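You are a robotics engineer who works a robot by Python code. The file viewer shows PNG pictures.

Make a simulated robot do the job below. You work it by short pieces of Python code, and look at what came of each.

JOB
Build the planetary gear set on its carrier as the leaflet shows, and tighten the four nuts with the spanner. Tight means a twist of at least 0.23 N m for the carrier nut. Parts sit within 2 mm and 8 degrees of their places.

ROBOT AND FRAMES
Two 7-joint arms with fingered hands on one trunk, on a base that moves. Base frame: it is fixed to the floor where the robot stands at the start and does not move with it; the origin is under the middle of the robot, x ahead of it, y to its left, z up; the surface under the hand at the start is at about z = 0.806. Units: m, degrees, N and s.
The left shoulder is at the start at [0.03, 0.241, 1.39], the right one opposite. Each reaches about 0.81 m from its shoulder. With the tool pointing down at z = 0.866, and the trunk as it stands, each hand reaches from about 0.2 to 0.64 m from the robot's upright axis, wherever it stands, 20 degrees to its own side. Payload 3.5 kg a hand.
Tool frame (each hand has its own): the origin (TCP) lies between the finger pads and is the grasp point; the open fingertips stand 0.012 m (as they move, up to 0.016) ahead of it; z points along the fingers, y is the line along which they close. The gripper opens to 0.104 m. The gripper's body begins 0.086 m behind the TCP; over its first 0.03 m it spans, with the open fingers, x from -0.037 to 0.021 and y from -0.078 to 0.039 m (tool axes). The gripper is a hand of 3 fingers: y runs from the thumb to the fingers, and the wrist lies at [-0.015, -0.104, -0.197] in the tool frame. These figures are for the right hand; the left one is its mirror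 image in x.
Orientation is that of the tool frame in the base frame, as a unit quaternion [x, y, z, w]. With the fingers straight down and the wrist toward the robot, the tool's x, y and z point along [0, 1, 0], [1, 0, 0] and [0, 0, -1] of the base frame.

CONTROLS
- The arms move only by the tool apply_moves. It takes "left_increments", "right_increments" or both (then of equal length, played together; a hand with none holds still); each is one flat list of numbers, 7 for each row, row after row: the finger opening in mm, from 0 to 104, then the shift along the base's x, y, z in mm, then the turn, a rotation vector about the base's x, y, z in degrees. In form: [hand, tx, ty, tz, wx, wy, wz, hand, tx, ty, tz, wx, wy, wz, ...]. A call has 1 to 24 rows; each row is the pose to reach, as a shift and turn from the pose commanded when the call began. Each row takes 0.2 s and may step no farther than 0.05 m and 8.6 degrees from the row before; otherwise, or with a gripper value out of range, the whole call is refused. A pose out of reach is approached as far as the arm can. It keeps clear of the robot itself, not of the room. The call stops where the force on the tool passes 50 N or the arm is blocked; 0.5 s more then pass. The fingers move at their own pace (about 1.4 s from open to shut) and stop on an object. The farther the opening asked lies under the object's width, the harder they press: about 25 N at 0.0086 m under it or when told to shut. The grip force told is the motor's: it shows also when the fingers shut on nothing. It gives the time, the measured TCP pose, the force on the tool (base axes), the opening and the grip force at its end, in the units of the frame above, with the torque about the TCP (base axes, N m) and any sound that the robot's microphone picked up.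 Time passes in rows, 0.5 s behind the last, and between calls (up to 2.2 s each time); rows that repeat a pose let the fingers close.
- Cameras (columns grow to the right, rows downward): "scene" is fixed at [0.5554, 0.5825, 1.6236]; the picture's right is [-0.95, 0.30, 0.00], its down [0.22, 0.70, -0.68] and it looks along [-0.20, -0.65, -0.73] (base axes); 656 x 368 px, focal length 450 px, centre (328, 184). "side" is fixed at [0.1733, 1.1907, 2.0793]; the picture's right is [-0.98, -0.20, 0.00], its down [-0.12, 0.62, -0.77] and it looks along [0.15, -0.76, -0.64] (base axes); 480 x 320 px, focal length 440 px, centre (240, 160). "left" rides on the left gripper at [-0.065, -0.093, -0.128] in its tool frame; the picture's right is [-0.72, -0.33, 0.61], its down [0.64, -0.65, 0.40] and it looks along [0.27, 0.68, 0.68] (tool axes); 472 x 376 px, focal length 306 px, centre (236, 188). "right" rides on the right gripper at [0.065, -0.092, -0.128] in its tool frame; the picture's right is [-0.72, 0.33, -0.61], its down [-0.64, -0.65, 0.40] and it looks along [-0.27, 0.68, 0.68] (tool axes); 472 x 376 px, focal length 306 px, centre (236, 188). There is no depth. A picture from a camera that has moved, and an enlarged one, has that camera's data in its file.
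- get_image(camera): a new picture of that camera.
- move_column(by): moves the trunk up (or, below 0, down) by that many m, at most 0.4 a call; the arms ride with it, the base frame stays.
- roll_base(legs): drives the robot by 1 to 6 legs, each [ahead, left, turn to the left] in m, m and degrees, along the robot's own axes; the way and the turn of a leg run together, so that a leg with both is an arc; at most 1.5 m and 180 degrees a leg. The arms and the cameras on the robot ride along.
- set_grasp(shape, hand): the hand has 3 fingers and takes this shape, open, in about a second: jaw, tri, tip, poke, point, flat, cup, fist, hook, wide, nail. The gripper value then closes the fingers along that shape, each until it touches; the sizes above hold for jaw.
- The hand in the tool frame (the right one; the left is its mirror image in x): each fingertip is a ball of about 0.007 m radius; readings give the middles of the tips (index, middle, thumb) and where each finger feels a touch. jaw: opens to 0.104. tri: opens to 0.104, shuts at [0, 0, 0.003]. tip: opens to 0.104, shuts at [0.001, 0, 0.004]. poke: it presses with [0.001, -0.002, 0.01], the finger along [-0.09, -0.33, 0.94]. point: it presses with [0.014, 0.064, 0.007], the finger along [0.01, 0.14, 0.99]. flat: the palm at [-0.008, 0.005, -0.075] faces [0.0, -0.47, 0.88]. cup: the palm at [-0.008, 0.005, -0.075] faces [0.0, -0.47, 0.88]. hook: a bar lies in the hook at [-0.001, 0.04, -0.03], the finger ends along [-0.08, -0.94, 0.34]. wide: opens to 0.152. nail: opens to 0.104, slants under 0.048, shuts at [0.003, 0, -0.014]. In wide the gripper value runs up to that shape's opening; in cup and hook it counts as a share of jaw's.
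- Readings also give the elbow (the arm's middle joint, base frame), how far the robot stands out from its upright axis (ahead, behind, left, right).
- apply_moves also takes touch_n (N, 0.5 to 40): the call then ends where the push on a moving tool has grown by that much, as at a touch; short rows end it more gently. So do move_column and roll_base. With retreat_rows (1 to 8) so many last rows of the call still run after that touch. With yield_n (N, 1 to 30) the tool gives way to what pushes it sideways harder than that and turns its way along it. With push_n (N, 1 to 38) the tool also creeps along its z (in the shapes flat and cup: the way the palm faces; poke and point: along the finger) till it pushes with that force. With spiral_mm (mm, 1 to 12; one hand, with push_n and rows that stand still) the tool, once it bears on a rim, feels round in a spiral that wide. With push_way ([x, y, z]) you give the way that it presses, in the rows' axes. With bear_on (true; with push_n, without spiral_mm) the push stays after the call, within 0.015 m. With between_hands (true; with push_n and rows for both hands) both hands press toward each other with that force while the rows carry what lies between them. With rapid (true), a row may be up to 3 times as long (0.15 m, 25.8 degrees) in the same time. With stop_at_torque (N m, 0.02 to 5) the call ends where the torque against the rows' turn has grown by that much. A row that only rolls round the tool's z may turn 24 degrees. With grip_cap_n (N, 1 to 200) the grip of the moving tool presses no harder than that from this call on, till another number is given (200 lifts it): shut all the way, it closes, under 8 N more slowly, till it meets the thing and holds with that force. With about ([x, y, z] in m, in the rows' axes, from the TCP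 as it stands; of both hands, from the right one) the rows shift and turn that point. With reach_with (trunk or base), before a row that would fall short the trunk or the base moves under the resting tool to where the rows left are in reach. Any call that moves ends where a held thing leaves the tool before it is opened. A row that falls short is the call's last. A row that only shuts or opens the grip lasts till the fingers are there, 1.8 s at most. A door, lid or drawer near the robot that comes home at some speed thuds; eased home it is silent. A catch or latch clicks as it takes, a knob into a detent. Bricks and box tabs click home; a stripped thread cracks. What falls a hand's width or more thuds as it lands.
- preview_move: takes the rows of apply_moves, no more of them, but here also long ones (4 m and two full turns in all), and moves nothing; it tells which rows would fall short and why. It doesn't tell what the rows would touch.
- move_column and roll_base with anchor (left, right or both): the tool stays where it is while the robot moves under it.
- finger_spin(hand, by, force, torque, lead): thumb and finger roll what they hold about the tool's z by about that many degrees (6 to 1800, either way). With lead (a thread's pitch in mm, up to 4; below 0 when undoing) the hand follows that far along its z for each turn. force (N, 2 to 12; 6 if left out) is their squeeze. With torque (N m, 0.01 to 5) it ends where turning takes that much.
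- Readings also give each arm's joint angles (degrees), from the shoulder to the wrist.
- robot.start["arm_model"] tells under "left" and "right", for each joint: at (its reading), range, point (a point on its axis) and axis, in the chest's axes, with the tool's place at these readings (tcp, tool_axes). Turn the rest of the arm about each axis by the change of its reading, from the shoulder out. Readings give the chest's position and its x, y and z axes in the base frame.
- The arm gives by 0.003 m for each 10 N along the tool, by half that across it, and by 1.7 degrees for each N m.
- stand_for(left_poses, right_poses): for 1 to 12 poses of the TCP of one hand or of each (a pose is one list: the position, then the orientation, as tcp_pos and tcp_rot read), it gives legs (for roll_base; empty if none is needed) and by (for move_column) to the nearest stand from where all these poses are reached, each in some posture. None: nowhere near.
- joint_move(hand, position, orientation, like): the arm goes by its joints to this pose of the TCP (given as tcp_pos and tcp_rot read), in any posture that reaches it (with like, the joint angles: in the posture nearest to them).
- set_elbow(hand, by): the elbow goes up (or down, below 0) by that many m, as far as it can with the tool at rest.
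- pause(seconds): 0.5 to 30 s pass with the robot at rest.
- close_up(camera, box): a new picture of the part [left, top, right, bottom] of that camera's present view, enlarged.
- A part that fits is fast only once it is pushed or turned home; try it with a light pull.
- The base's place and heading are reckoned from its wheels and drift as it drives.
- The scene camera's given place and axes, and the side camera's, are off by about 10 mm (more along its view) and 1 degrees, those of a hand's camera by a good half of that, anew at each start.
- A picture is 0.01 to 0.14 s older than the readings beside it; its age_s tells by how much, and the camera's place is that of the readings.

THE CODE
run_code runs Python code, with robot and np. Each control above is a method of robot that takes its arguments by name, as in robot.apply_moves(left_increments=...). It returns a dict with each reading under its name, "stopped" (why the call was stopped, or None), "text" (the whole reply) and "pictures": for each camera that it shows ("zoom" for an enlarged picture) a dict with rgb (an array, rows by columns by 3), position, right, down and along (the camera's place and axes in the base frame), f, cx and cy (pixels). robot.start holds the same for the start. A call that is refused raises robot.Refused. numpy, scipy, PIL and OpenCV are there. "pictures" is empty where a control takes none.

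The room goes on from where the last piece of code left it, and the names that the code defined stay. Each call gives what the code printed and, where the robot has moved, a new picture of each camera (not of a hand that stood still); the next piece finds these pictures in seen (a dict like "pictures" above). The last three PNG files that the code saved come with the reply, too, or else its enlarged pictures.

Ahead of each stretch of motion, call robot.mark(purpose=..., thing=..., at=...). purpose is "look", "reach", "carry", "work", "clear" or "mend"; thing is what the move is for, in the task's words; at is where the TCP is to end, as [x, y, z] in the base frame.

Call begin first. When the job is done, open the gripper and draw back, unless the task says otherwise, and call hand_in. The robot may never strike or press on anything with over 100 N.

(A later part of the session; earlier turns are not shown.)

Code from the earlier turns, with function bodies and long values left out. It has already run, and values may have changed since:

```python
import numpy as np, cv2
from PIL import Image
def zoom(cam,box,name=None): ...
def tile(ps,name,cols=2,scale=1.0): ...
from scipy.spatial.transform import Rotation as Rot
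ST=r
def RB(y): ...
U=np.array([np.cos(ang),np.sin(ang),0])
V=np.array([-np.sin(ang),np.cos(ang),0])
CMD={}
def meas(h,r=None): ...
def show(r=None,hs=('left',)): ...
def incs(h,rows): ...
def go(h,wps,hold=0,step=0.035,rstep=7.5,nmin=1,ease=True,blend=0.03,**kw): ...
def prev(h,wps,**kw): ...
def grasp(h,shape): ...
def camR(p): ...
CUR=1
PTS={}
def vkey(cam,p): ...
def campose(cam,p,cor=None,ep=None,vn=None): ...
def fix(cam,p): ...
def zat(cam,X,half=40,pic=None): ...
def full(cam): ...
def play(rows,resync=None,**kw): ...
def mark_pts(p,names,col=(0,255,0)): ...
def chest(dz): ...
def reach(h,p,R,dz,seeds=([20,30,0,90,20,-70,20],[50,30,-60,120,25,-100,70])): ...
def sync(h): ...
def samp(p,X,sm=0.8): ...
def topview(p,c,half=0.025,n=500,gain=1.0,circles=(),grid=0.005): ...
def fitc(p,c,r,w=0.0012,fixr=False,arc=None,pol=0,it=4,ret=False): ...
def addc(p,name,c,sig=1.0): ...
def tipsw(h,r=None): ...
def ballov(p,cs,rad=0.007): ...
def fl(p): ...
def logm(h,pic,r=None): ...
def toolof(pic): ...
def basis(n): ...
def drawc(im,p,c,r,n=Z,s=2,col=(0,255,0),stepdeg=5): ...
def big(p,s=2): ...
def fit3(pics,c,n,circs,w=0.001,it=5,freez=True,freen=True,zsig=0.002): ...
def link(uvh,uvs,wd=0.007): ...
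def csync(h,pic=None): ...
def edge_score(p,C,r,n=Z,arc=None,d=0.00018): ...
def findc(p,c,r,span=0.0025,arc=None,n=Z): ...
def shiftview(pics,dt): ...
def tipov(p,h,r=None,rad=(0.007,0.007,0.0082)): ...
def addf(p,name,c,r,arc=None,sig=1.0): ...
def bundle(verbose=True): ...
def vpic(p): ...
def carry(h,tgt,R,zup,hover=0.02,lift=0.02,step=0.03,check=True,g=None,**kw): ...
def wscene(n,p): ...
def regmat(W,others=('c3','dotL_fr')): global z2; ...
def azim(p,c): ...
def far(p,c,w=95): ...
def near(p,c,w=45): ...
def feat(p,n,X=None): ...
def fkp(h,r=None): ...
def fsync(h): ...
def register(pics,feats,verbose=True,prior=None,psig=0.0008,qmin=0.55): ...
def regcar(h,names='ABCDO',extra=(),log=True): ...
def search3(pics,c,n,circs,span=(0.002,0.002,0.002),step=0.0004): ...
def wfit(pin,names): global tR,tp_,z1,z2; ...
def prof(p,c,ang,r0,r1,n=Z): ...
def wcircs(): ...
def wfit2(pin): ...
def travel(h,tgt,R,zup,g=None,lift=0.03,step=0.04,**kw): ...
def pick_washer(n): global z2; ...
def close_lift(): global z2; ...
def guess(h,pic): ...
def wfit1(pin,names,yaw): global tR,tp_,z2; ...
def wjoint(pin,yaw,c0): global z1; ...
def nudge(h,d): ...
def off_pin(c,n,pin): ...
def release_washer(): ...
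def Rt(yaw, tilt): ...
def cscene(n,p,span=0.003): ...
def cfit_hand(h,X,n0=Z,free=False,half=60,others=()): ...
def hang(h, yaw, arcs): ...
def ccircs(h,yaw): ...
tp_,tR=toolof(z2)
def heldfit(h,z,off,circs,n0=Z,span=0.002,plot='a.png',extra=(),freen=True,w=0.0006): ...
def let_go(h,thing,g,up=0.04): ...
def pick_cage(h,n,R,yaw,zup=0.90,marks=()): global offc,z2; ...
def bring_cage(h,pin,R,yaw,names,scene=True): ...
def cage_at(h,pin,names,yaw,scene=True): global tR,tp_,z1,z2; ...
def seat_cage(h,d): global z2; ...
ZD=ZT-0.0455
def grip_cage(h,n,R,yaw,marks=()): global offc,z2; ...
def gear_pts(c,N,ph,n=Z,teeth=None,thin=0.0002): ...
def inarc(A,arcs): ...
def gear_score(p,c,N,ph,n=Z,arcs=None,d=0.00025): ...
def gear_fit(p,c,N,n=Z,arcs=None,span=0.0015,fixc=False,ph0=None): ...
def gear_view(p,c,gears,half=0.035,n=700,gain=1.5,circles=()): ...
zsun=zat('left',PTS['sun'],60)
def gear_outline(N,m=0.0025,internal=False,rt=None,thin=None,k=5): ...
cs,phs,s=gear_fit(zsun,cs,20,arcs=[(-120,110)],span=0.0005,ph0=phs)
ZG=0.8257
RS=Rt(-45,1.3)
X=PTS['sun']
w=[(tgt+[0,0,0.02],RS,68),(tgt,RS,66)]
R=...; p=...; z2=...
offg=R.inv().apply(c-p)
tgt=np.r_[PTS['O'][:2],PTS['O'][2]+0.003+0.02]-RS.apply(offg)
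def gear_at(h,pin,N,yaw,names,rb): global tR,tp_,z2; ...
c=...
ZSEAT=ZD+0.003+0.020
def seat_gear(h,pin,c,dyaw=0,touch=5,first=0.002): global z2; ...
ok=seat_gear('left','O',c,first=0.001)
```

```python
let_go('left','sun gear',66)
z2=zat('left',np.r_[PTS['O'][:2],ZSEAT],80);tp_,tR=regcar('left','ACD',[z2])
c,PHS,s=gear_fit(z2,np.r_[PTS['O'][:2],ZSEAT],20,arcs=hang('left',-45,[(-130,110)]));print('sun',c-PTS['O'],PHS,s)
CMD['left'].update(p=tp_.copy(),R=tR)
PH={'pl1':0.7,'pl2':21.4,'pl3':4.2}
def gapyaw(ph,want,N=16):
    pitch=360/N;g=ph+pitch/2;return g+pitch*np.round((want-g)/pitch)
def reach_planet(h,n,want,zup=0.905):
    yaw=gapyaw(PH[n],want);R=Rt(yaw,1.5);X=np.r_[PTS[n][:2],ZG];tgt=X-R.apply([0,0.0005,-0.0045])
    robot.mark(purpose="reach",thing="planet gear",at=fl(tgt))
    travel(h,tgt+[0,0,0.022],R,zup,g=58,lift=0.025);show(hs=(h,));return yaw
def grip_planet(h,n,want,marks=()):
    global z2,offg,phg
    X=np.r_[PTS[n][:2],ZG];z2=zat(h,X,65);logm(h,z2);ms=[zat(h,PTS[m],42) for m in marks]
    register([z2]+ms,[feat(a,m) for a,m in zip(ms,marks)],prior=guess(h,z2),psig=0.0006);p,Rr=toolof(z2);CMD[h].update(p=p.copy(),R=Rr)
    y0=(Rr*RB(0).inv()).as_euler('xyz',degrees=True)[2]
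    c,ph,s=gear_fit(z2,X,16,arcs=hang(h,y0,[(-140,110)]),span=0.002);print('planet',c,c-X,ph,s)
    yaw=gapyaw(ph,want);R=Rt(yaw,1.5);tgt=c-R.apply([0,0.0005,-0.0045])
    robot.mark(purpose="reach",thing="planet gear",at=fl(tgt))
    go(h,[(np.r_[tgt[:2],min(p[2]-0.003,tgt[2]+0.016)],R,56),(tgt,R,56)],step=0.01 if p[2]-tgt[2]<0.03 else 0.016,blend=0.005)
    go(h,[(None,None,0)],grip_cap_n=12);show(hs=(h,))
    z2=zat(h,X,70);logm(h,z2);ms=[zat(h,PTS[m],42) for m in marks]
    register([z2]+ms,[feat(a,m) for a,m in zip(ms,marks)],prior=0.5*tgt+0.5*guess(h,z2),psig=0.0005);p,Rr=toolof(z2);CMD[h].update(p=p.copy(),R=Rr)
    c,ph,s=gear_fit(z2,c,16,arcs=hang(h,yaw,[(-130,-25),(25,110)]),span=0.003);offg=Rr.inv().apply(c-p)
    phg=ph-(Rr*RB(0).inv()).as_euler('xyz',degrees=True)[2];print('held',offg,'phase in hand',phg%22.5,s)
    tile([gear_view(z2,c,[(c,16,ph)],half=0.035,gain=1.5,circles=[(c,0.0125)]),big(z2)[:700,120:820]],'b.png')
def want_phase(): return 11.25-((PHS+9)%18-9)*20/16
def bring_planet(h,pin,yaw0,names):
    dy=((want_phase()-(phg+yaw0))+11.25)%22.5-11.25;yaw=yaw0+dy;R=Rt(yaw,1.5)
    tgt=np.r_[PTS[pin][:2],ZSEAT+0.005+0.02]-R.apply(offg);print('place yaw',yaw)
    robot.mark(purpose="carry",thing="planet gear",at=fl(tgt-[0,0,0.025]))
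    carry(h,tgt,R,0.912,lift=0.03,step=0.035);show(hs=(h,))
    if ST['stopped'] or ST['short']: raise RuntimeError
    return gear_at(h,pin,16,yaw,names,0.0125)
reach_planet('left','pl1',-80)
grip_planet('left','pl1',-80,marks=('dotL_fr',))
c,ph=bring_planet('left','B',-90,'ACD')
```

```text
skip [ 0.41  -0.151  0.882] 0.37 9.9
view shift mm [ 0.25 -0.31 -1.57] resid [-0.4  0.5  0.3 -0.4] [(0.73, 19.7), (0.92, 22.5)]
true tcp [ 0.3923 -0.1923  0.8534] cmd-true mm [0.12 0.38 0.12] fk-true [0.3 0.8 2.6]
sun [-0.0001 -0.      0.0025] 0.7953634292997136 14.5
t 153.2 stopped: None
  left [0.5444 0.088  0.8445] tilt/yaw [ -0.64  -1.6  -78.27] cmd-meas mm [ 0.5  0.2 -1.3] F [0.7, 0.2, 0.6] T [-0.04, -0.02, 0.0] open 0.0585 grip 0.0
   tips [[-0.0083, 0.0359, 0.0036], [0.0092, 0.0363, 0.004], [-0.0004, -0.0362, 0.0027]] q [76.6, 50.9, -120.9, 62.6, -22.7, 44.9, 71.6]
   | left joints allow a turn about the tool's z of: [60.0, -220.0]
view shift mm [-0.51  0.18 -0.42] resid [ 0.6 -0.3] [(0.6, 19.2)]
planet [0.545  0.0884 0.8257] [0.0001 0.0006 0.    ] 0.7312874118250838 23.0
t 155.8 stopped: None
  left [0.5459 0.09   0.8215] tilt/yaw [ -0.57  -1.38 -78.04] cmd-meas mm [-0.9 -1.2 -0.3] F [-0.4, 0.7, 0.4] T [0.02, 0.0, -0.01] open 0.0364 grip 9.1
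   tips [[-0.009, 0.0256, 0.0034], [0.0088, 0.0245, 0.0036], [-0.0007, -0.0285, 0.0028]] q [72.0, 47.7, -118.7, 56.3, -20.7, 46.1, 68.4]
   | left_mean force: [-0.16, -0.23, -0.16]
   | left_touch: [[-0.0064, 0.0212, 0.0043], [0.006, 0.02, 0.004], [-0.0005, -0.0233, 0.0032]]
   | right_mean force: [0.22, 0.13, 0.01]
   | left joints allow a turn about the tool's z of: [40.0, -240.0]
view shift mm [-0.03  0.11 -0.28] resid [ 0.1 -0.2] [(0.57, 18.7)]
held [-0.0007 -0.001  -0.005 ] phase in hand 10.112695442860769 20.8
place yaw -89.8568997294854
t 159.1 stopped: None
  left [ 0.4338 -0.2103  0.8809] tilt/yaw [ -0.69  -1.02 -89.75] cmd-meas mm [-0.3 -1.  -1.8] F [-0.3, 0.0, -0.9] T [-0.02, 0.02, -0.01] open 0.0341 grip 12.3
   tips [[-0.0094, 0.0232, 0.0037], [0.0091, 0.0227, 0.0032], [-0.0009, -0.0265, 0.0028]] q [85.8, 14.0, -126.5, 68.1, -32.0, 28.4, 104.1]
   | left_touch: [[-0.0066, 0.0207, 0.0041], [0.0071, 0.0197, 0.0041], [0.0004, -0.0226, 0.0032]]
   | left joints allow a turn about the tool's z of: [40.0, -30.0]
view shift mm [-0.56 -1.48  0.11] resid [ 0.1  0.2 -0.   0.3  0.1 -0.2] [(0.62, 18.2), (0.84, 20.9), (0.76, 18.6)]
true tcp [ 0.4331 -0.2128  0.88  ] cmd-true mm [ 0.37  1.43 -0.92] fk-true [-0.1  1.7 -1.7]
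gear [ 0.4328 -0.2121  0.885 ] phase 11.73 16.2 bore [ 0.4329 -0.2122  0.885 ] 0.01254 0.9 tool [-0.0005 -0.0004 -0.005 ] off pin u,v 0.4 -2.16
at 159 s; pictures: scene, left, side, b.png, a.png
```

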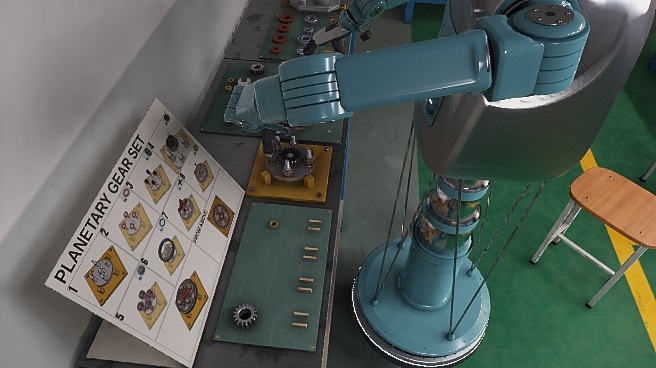

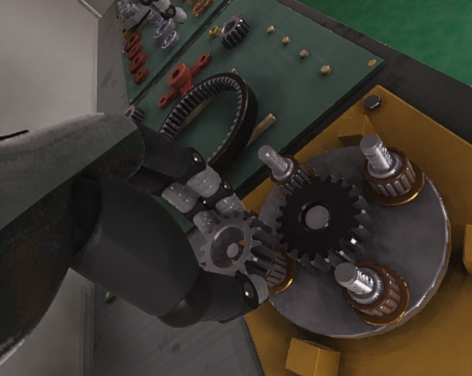

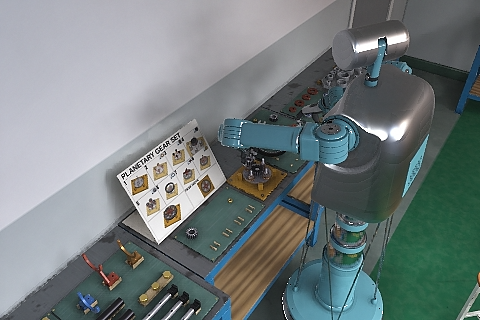

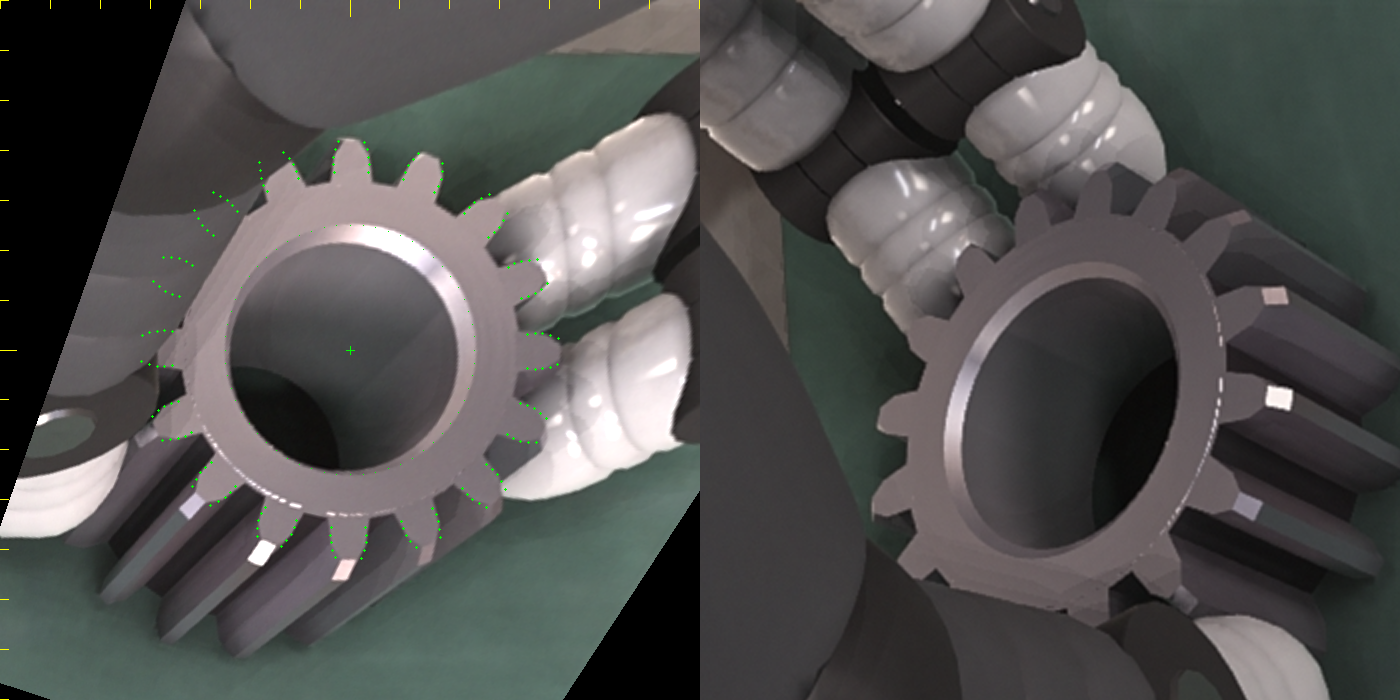

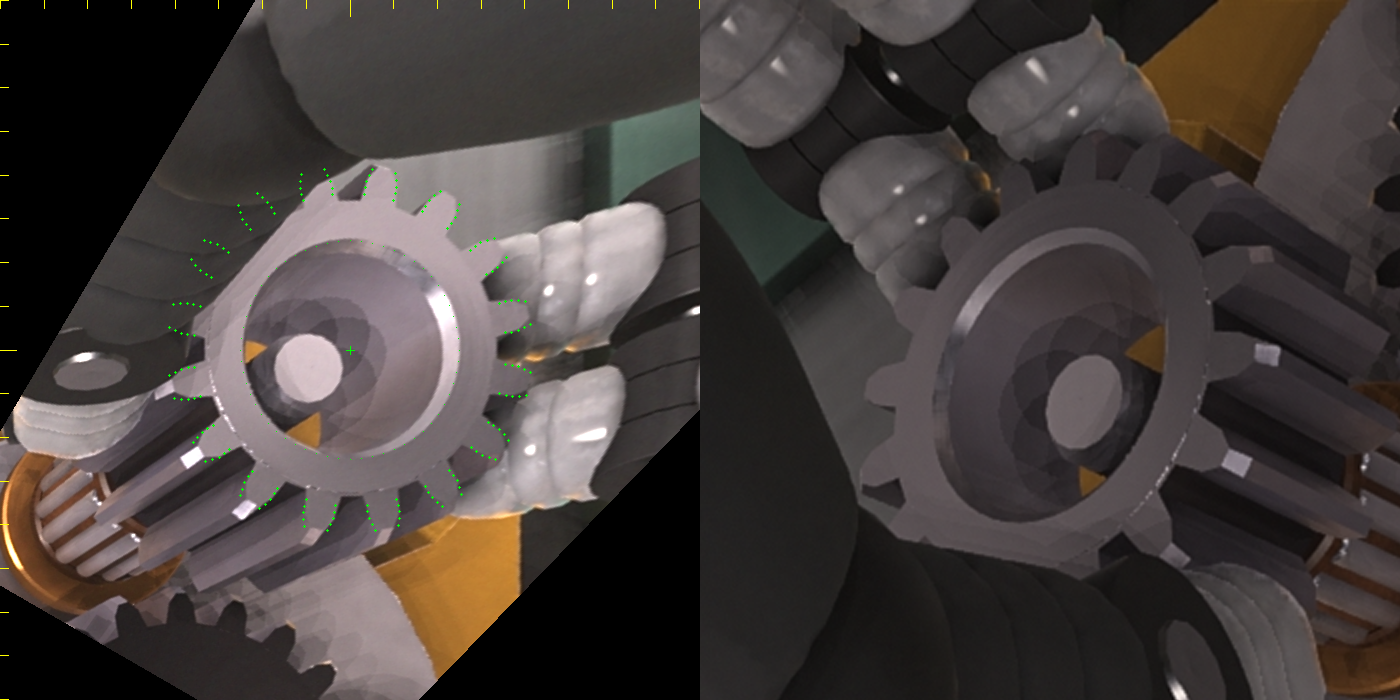

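```python
def sun_phase(h,arcs=None,pic=None):
    global PHS
    X=np.r_[PTS['O'][:2],ZSEAT];z=zat(h,X,80)
    if h!='scene': z['position']=(pic or z2)['position'].copy()
    c,ph,s=gear_fit(z,X,20,arcs=arcs,span=0.0005);print('sun',((c-X)*1e3).round(2),round(ph,2),s);PHS=ph;return z
zsn=sun_phase('left')
dy=(want_phase()-ph+11.25)%22.5-11.25;print('dyaw',dy)
ok=seat_gear('left','B',c,dyaw=dy,first=0.003);print(ok)
```

```text
sun [0.12 0.05 0.  ] 0.97 18.2
dyaw -1.697647939224181
t 160.8 stopped: None
  left [ 0.4335 -0.2098  0.8544] tilt/yaw [ -0.69  -1.15 -91.52] cmd-meas mm [ 0.1 -0.8 -0.7] F [-0.5, 0.1, -0.3] T [0.01, 0.0, 0.02] open 0.0341 grip 12.3
   tips [[-0.0094, 0.0232, 0.0037], [0.0091, 0.0227, 0.0032], [-0.0001, -0.0263, 0.0033]] q [80.7, 12.7, -124.3, 61.7, -32.0, 31.3, 98.9]
   | left_touch: [[-0.0056, 0.0205, 0.0042], [0.0065, 0.0207, 0.0041], [0.0001, -0.0219, 0.0036]]
   | left joints allow a turn about the tool's z of: [30.0, -30.0]
seat z 0.8536944336040988 now 0.8544
True
at 161 s; pictures: scene, left, side, c.png
```

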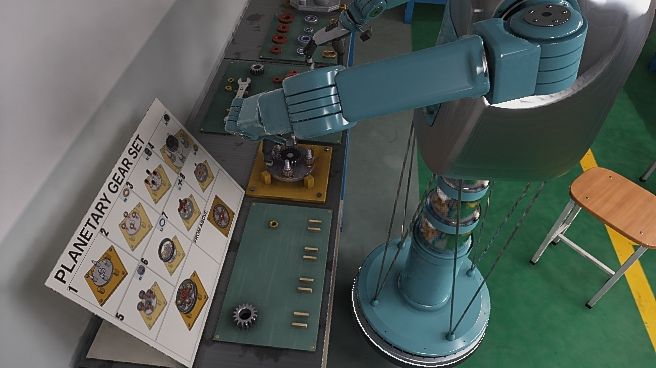

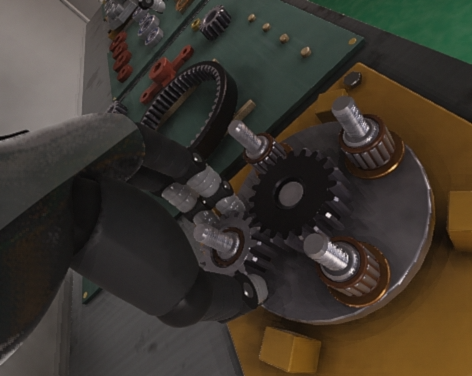

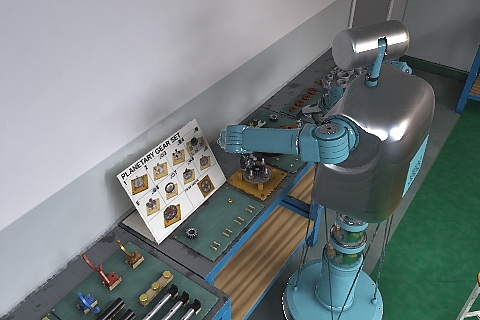

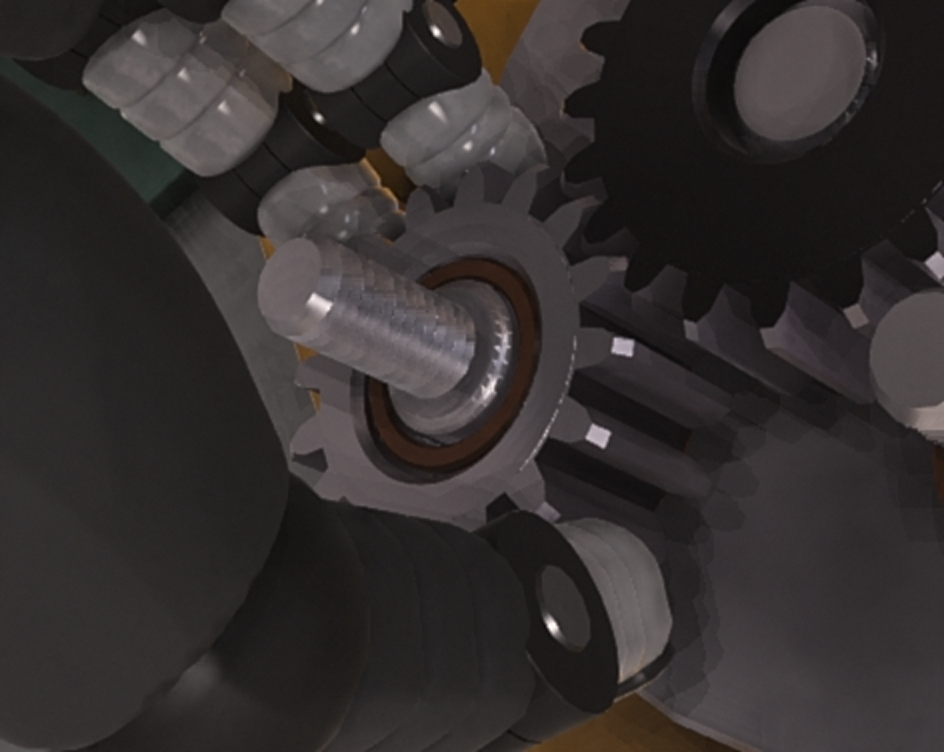

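```python
let_go('left','planet gear',56)
zsn=zat('left',np.r_[PTS['O'][:2],ZSEAT],80);tp_,tR=regcar('left','ACD',[zsn]);z2=zsn;CMD['left'].update(p=tp_.copy(),R=tR);sun_phase('left')
reach_planet('left','pl2',-80)
CMD['right']['p']=guess('right',full('right'))
grip_planet('right','pl3',10)
c,ph=bring_planet('right','D',0,'ABC')
```

```text
view shift mm [ 0.6  -0.47 -0.07] resid [ 0.   0.1  0.2  0.3 -0.4 -0.1] [(0.64, 18.7), (0.88, 22.2), (0.73, 18.0)]
true tcp [ 0.4339 -0.2101  0.8524] cmd-true mm [-0.28 -0.48  1.34] fk-true [ 0.6  1.4 -1.3]
sun [0.18 0.03 0.  ] 1.12 17.8
t 165.4 stopped: None
  left [0.5753 0.1645 0.8435] tilt/yaw [ -0.32  -1.46 -80.23] cmd-meas mm [ 1.1  1.8 -0.3] F [-0.2, 0.1, -0.8] T [-0.03, 0.0, 0.0] open 0.0574 grip 0.1
   tips [[-0.009, 0.0355, 0.004], [0.0084, 0.0366, 0.0039], [0.0003, -0.037, 0.0028]] q [69.3, 49.6, -113.4, 40.5, -21.6, 63.0, 60.5]
   | left joints allow a turn about the tool's z of: [10.0, -240.0]
view shift mm [0. 0. 0.] resid [] []
planet [ 0.2082 -0.4926  0.8257] [0.0003 0.0002 0.    ] 4.074679612615161 22.6
t 168.2 stopped: None
  right [ 0.2093 -0.4942  0.8204] tilt/yaw [-0.95 -1.21 15.15] cmd-meas mm [-1.4  1.7  0.8] F [0.5, -0.5, 0.1] T [-0.04, -0.02, -0.01] open 0.0377 grip 8.1
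   tips [[0.0091, 0.0255, 0.0039], [-0.0085, 0.024, 0.0033], [0.0008, -0.0279, 0.0036]] q [-0.9, 58.0, -31.2, 106.1, 27.4, -34.5, 29.0]
   | left_mean force: [-0.18, 0.27, -0.24]
   | right_mean force: [-0.1, 0.12, 0.24]
   | right_touch: [[0.0065, 0.0209, 0.0048], [-0.0074, 0.0191, 0.0045], [0.0, -0.0224, 0.0032]]
   | right joints allow a turn about the tool's z of: [240.0, -20.0]
view shift mm [0. 0. 0.] resid [] []
held [ 0.0007 -0.0012 -0.0051] phase in hand 12.747497199537724 20.8
place yaw -2.891386440323963
t 171.3 stopped: None
  right [ 0.3736 -0.2339  0.8786] tilt/yaw [-0.34 -1.34 -2.5 ] cmd-meas mm [ 1.2 -0.2  0.5] F [-0.7, 0.2, -1.3] T [-0.01, -0.02, 0.02] open 0.0351 grip 12.1
   tips [[0.0096, 0.0225, 0.0041], [-0.0085, 0.024, 0.0033], [-0.0003, -0.0275, 0.0033]] q [22.5, 7.3, -52.1, 101.3, -11.8, -84.7, 55.1]
   | right_touch: [[0.0074, 0.0214, 0.0039], [-0.0071, 0.0202, 0.0043], [0.0003, -0.0211, 0.0031]]
   | right joints allow a turn about the tool's z of: [30.0, -180.0]
view shift mm [ 0.56  0.12 -0.35] resid [ 0.2  0.1  0.2  0.1 -0.5 -0.2] [(0.96, 24.5), (0.92, 23.3), (0.69, 20.3)]
true tcp [ 0.3742 -0.2342  0.8786] cmd-true mm [0.58 0.14 0.47] fk-true [0.5 0.8 0.6]
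gear [ 0.3744 -0.2342  0.8836] phase 8.17 16.4 bore [ 0.3744 -0.2341  0.8836] 0.01252 0.84 tool [ 0.0001  0.0003 -0.005 ] off pin u,v 0.95 -1.01
at 171 s; pictures: scene, right, left, side, b.png, a.png
```

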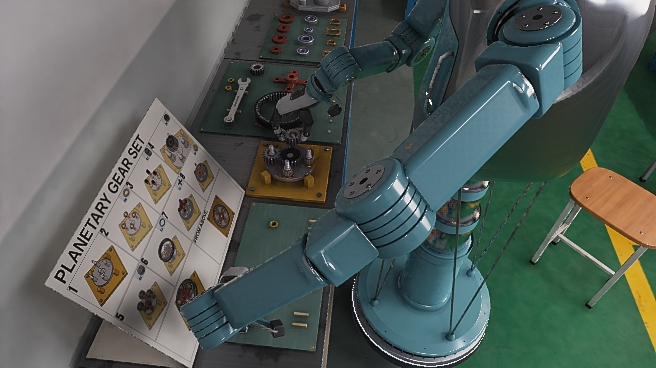

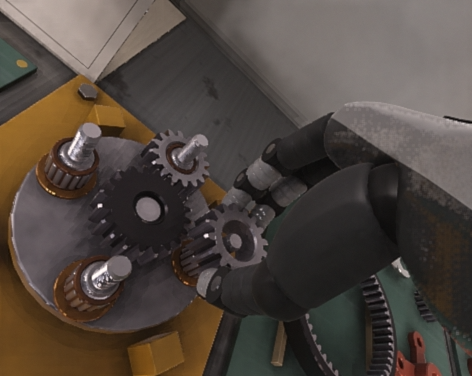

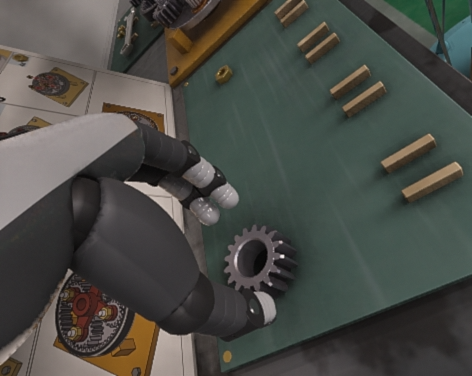

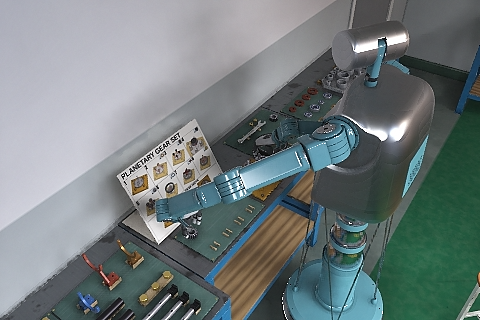

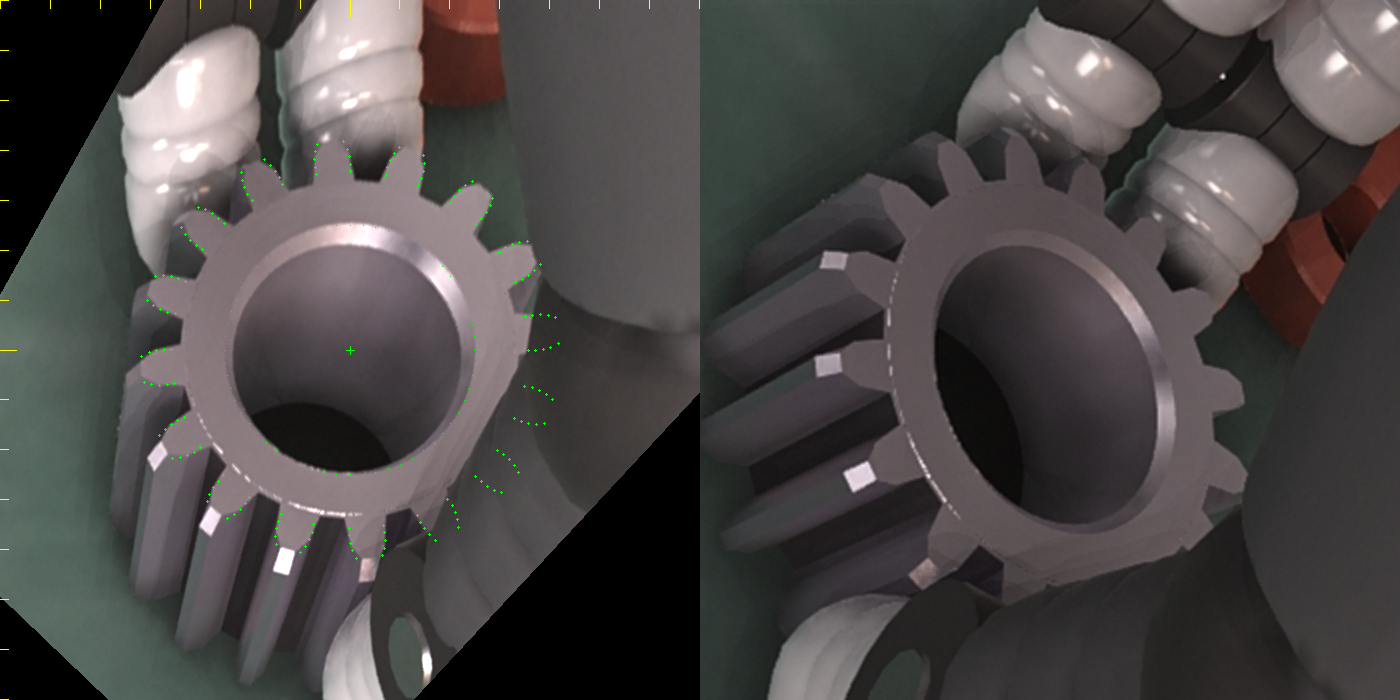

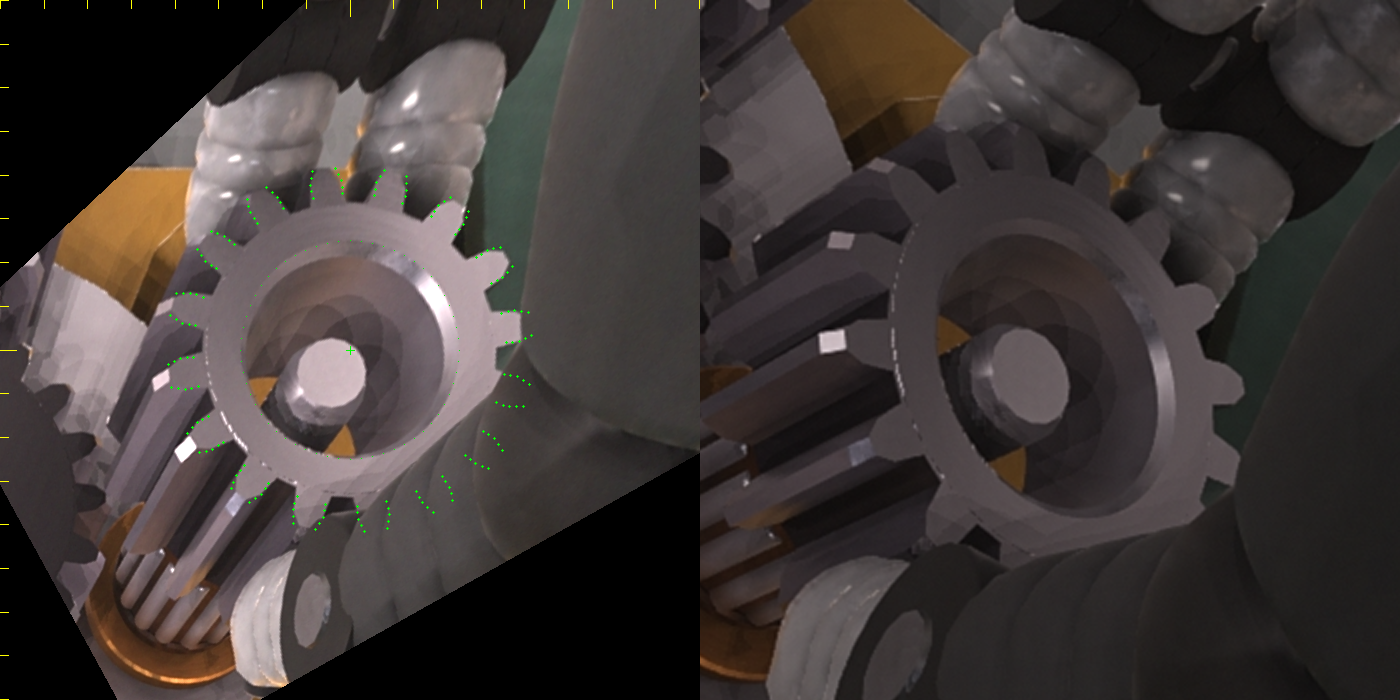

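```python
import inspect
zs=sun_phase('right');dy=(want_phase()-ph+11.25)%22.5-11.25;print('want',want_phase(),'dy',dy)
if abs(dy)<6:
    robot.mark(purpose="carry",thing="planet gear",at=fl(np.r_[PTS['D'][:2],ZSEAT-0.005]))
    ok=seat_gear('right','D',c,dyaw=dy,first=0.003);print(ok)
```

```text
sun [-0.14 -0.04  0.  ] 1.11 15.0
want 9.859472976780438 dy 1.689489369264619
t 173.1 stopped: None
  right [ 0.3738 -0.2337  0.8532] tilt/yaw [-0.19 -1.37 -1.01] cmd-meas mm [-0.   0.8  0.5] F [0.1, 0.8, 0.0] T [0.01, -0.04, -0.02] open 0.0351 grip 12.0
   tips [[0.0092, 0.0241, 0.0038], [-0.0103, 0.0243, 0.0038], [0.0006, -0.0261, 0.0025]] q [21.3, 7.9, -52.7, 97.6, -12.1, -79.3, 55.4]
   | right_touch: [[0.0048, 0.021, 0.0037], [-0.0069, 0.0215, 0.0044], [0.0005, -0.0218, 0.0032]]
   | right joints allow a turn about the tool's z of: [30.0, -170.0]
seat z 0.853653497013417 now 0.8532
True
at 173 s; pictures: scene, right, side, c.png
```

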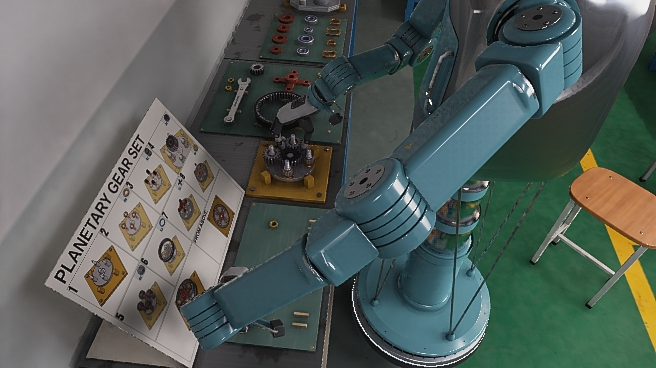

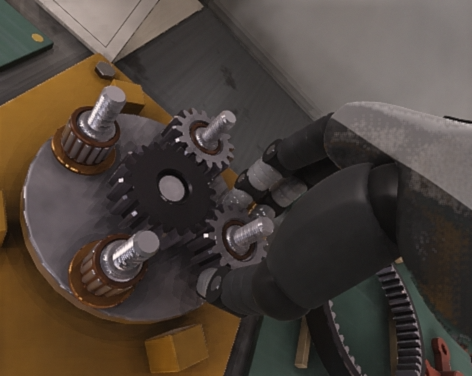

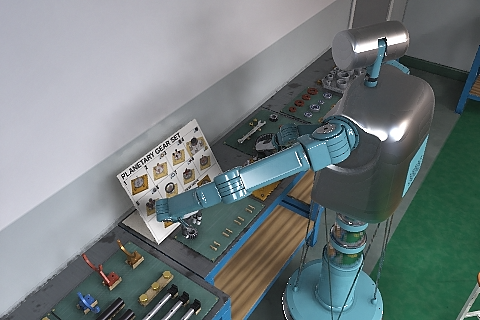

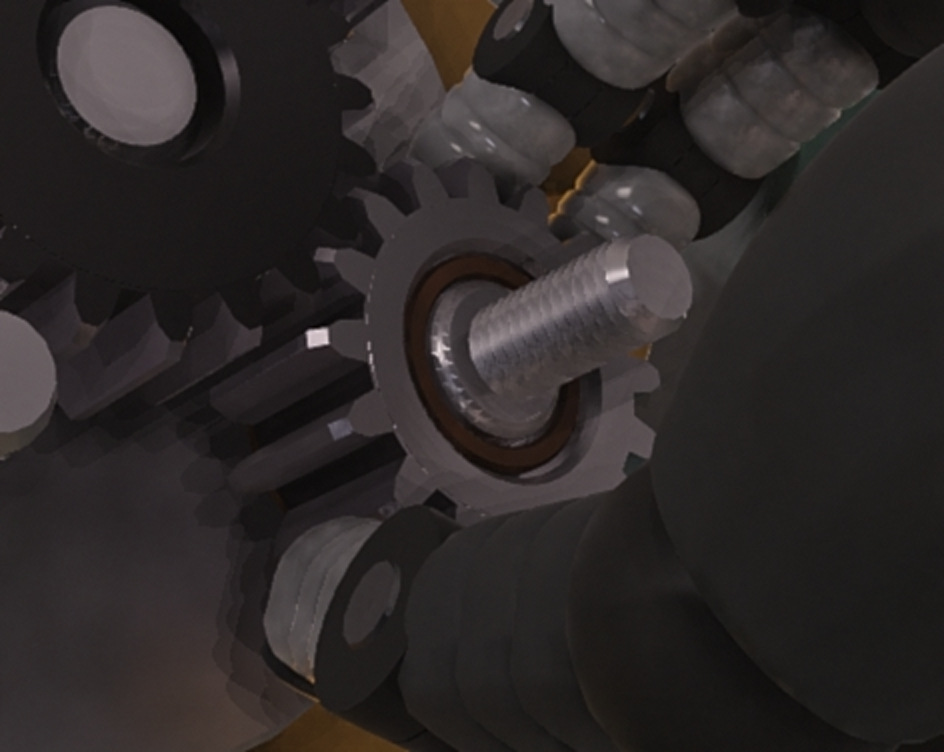

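```python
let_go('right','planet gear',56)
for yaw in(-60,-40,-20,0,20):
    R=Rt(yaw,1.5);tgt=np.r_[PTS['pl4'][:2],ZG]-R.apply([0,0.0005,-0.0045])
    t=robot.preview_move(right_increments=incs('right',[(np.r_[tgt[:2],0.9],R,58),(tgt,R,58)]))['text'];print(yaw,t)
print(PH)
```

```text
-60 every row is in reach
right fingertips at the last pose, as now bent (base frame): [[0.394, -0.669, 0.819], [0.377, -0.671, 0.819], [0.379, -0.6, 0.818]]
-40 every row is in reach
right fingertips at the last pose, as now bent (base frame): [[0.405, -0.663, 0.819], [0.389, -0.671, 0.819], [0.367, -0.604, 0.818]]
-20 every row is in reach
right fingertips at the last pose, as now bent (base frame): [[0.413, -0.654, 0.819], [0.401, -0.666, 0.819], [0.357, -0.611, 0.818]]
0 every row is in reach
right fingertips at the last pose, as now bent (base frame): [[0.417, -0.642, 0.819], [0.41, -0.658, 0.819], [0.35, -0.621, 0.818]]
20 every row is in reach
right fingertips at the last pose, as now bent (base frame): [[0.417, -0.63, 0.819], [0.416, -0.647, 0.819], [0.347, -0.633, 0.818]]
{'pl1': 0.7, 'pl2': 21.4, 'pl3': 4.2}
at 174 s; pictures: scene, right, side
```

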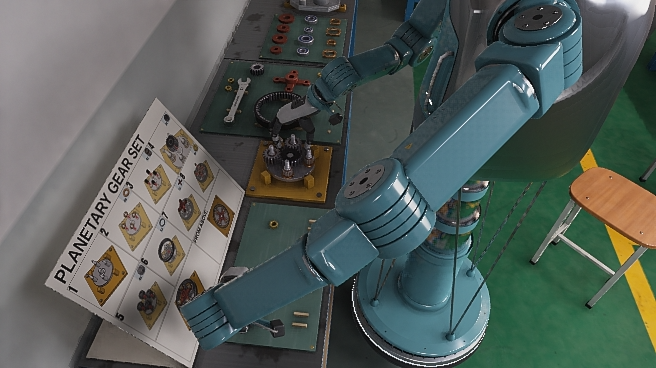

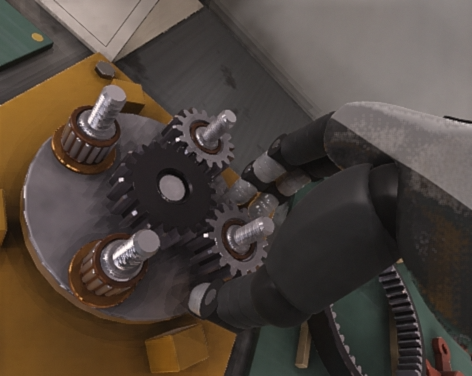

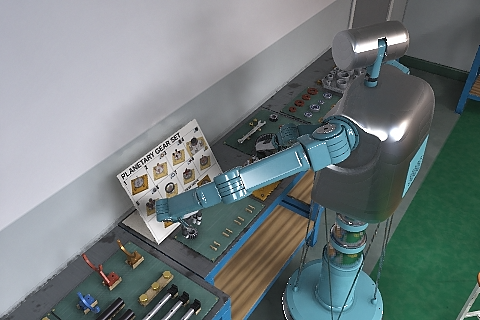

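```python
R=Rt(-5,1.5);tgt=np.r_[PTS['pl4'][:2],ZG]-R.apply([0,0.0005,-0.0045])
robot.mark(purpose="reach",thing="planet gear",at=fl(tgt))
p0=CMD['right']['p'];mid=p0+(tgt-p0)*0.74;mid[2]=0.915
go('right',[(np.r_[p0[:2],0.908],None,None),(mid,R,58)],step=0.04,blend=0.015);show(hs=('right',))
RG1=full('right');logm('right',RG1);Image.fromarray(big(RG1)).save('a.png')
```

```text
t 177.0 stopped: None
  right [ 0.3783 -0.5301  0.9171] tilt/yaw [-0.79 -1.26 -4.91] cmd-meas mm [ 1.6 -0.4 -2.1] F [-0.5, 0.6, 0.2] T [-0.01, 0.0, -0.03] open 0.057 grip 0.1
   tips [[0.0076, 0.0355, 0.0042], [-0.0087, 0.0359, 0.0036], [-0.0005, -0.0354, 0.0032]] q [30.9, 33.8, -28.8, 91.3, 21.9, -67.2, 31.8]
   | right joints allow a turn about the tool's z of: [110.0, -100.0]
at 177 s; pictures: scene, right, side, a.png
```

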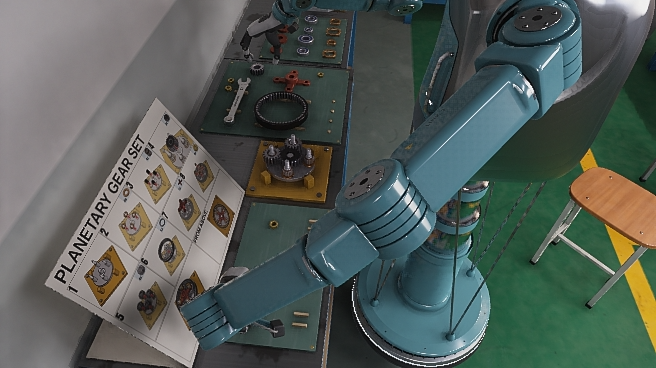

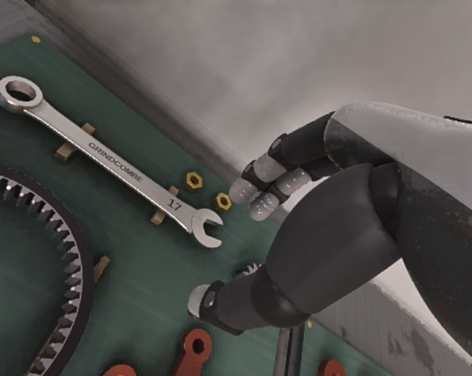

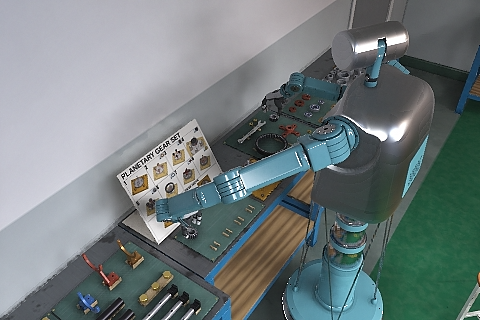

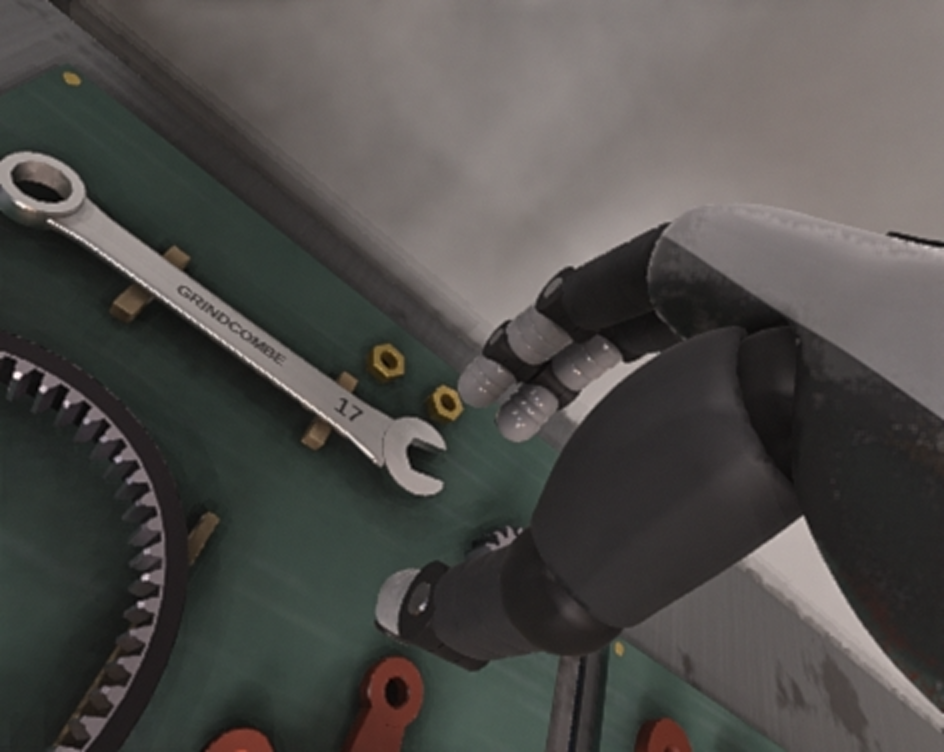

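```python
def zb(cam,box):
    z=zoom(cam,box);z['epoch']=CUR;z['cam']=cam;return z
RGz=dict(ringend=zb('right',[0,55,90,127]),openend=zb('right',[150,160,260,248]),ring1=zb('right',[0,160,130,264]),ring2=zb('right',[0,260,146,376]),span=zb('right',[0,60,260,267]),spid=zb('right',[90,270,223,376]))
SC1=dict(ring=zb('scene',[236,80,326,131]),spid=zb('scene',[240,55,330,106]),span=zb('scene',[190,65,300,127]),car=zb('scene',[240,130,340,186]))
tile([RGz['ringend'],RGz['openend'],RGz['ring1'],RGz['ring2']],'a.png')
tile([SC1[k] for k in SC1],'b.png')
R=Rt(-5,1.5);tgt=np.r_[PTS['pl4'][:2],ZG]-R.apply([0,0.0005,-0.0045])
go('right',[(tgt+[0,0,0.05],R,58),(tgt+[0,0,0.022],R,58)],step=0.035,blend=0.015);show(hs=('right',))
```

```text
t 178.7 stopped: None
  right [ 0.3826 -0.6341  0.8425] tilt/yaw [-0.79 -1.26 -4.91] cmd-meas mm [-0.6 -0.9  0.7] F [-0.6, -0.9, 0.6] T [-0.02, 0.01, 0.01] open 0.057 grip 0.1
   tips [[0.0076, 0.0355, 0.0042], [-0.0087, 0.0359, 0.0036], [-0.0005, -0.0354, 0.0032]] q [38.7, 31.4, -28.5, 56.4, 33.7, -44.1, 11.2]
   | right joints allow a turn about the tool's z of: [70.0, -30.0]
at 179 s; pictures: scene, right, side, a.png, b.png
```

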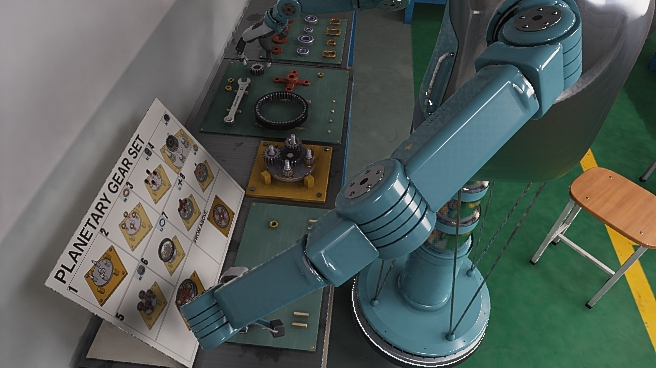

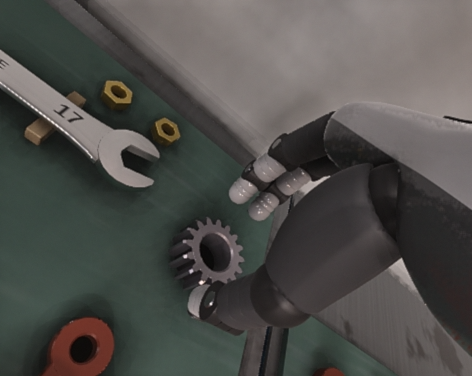

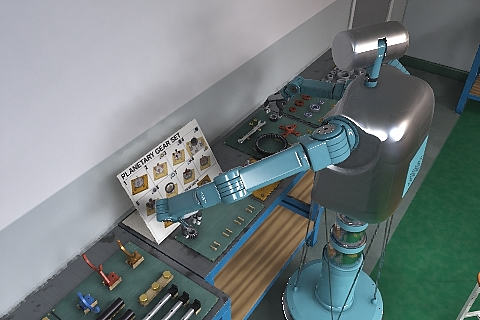

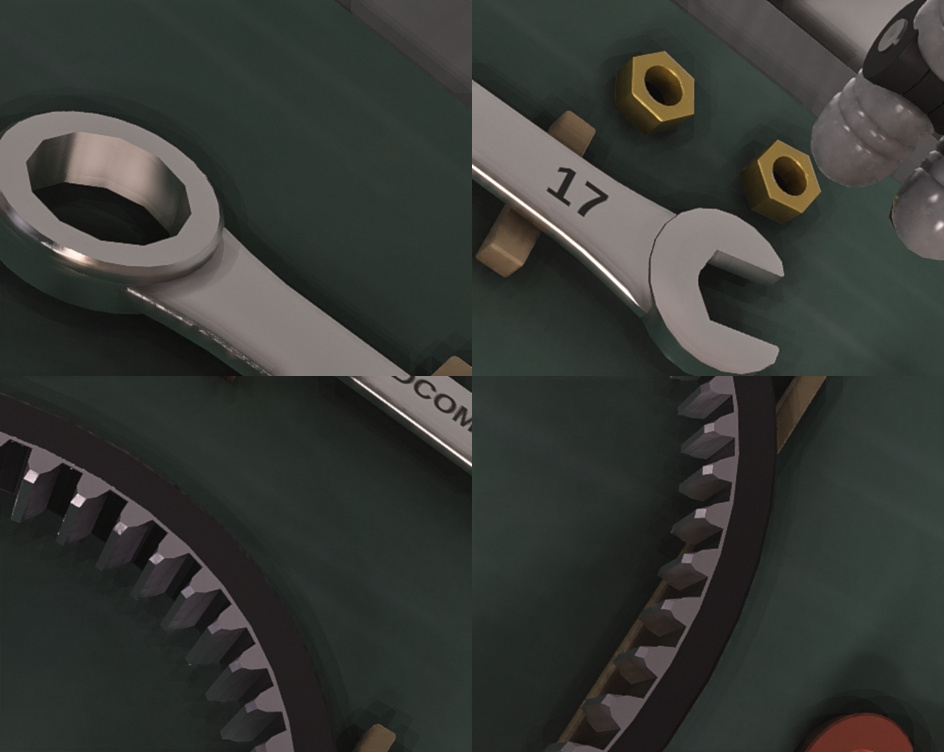

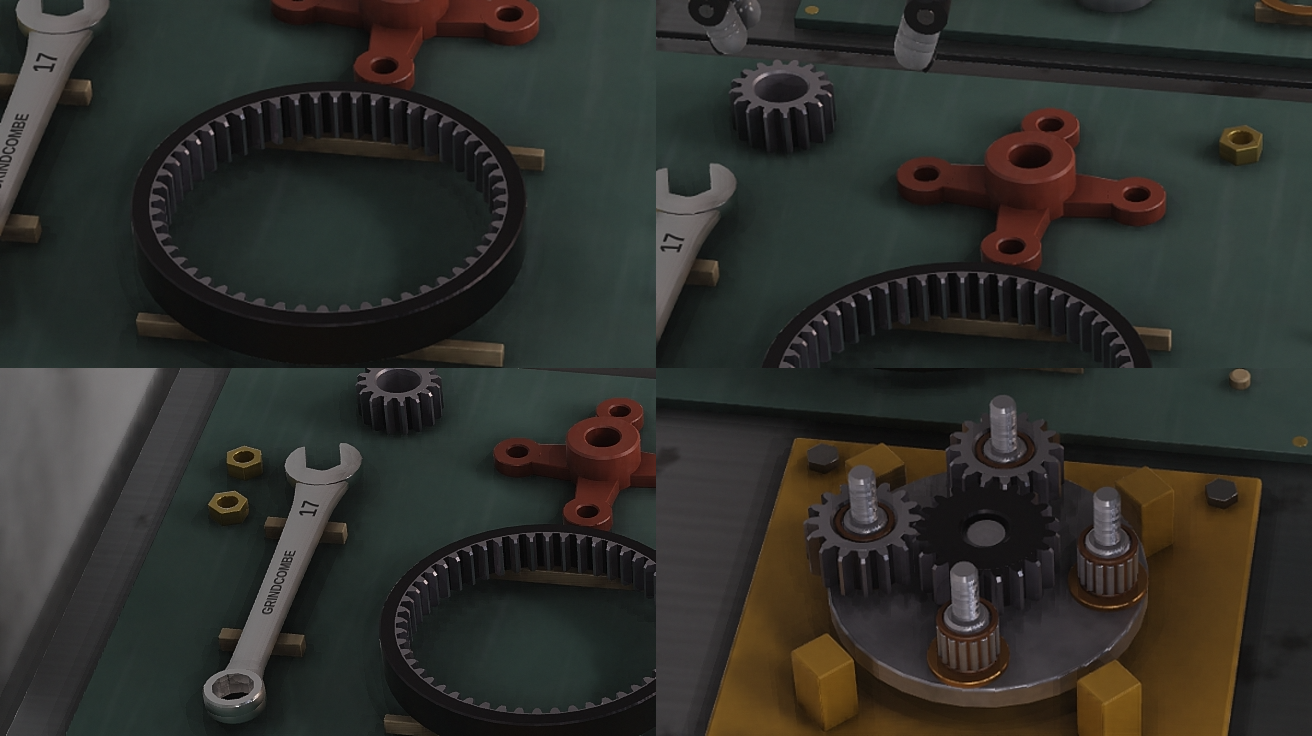

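```python
RN1=dict(nuts=zb('right',[85,65,195,153]),openend=zb('right',[70,105,180,193]),sp=zb('right',[30,290,138,376]),full=full('right'))
for k in RN1: logm('right',RN1[k]) if k=='full' else None
grip_planet('left','pl2',-80,marks=('dotL_fl',))
```

```text
view shift mm [0.05 0.02 0.02] resid [-0. -0.] [(0.94, 25.0)]
planet [0.5763 0.1657 0.8257] [-0.0001 -0.0002  0.    ] 21.086325123834406 23.3
t 181.3 stopped: None
  left [0.5773 0.1675 0.8212] tilt/yaw [ -0.65  -1.36 -80.11] cmd-meas mm [-0.9 -1.4 -0. ] F [0.1, -1.0, -0.3] T [-0.01, -0.01, -0.02] open 0.038 grip 8.3
   tips [[-0.0095, 0.0234, 0.0048], [0.0093, 0.0256, 0.0038], [0.0003, -0.0267, 0.0034]] q [64.7, 44.2, -111.6, 29.5, -19.5, 67.1, 57.4]
   | left_mean force: [-0.16, 0.04, -0.11]
   | left_touch: [[-0.0071, 0.02, 0.0045], [0.0056, 0.0209, 0.0042], [0.0001, -0.0227, 0.0031]]
   | right_mean force: [0.12, -0.11, -0.18]
   | left joints allow a turn about the tool's z of: [0.0, -230.0]
view shift mm [-0.3  -0.02 -0.17] resid [0.2 0. ] [(0.98, 25.0)]
held [ 0.0004 -0.0004 -0.0044] phase in hand 12.190474698243492 20.3
at 181 s; pictures: scene, left, side, b.png
```

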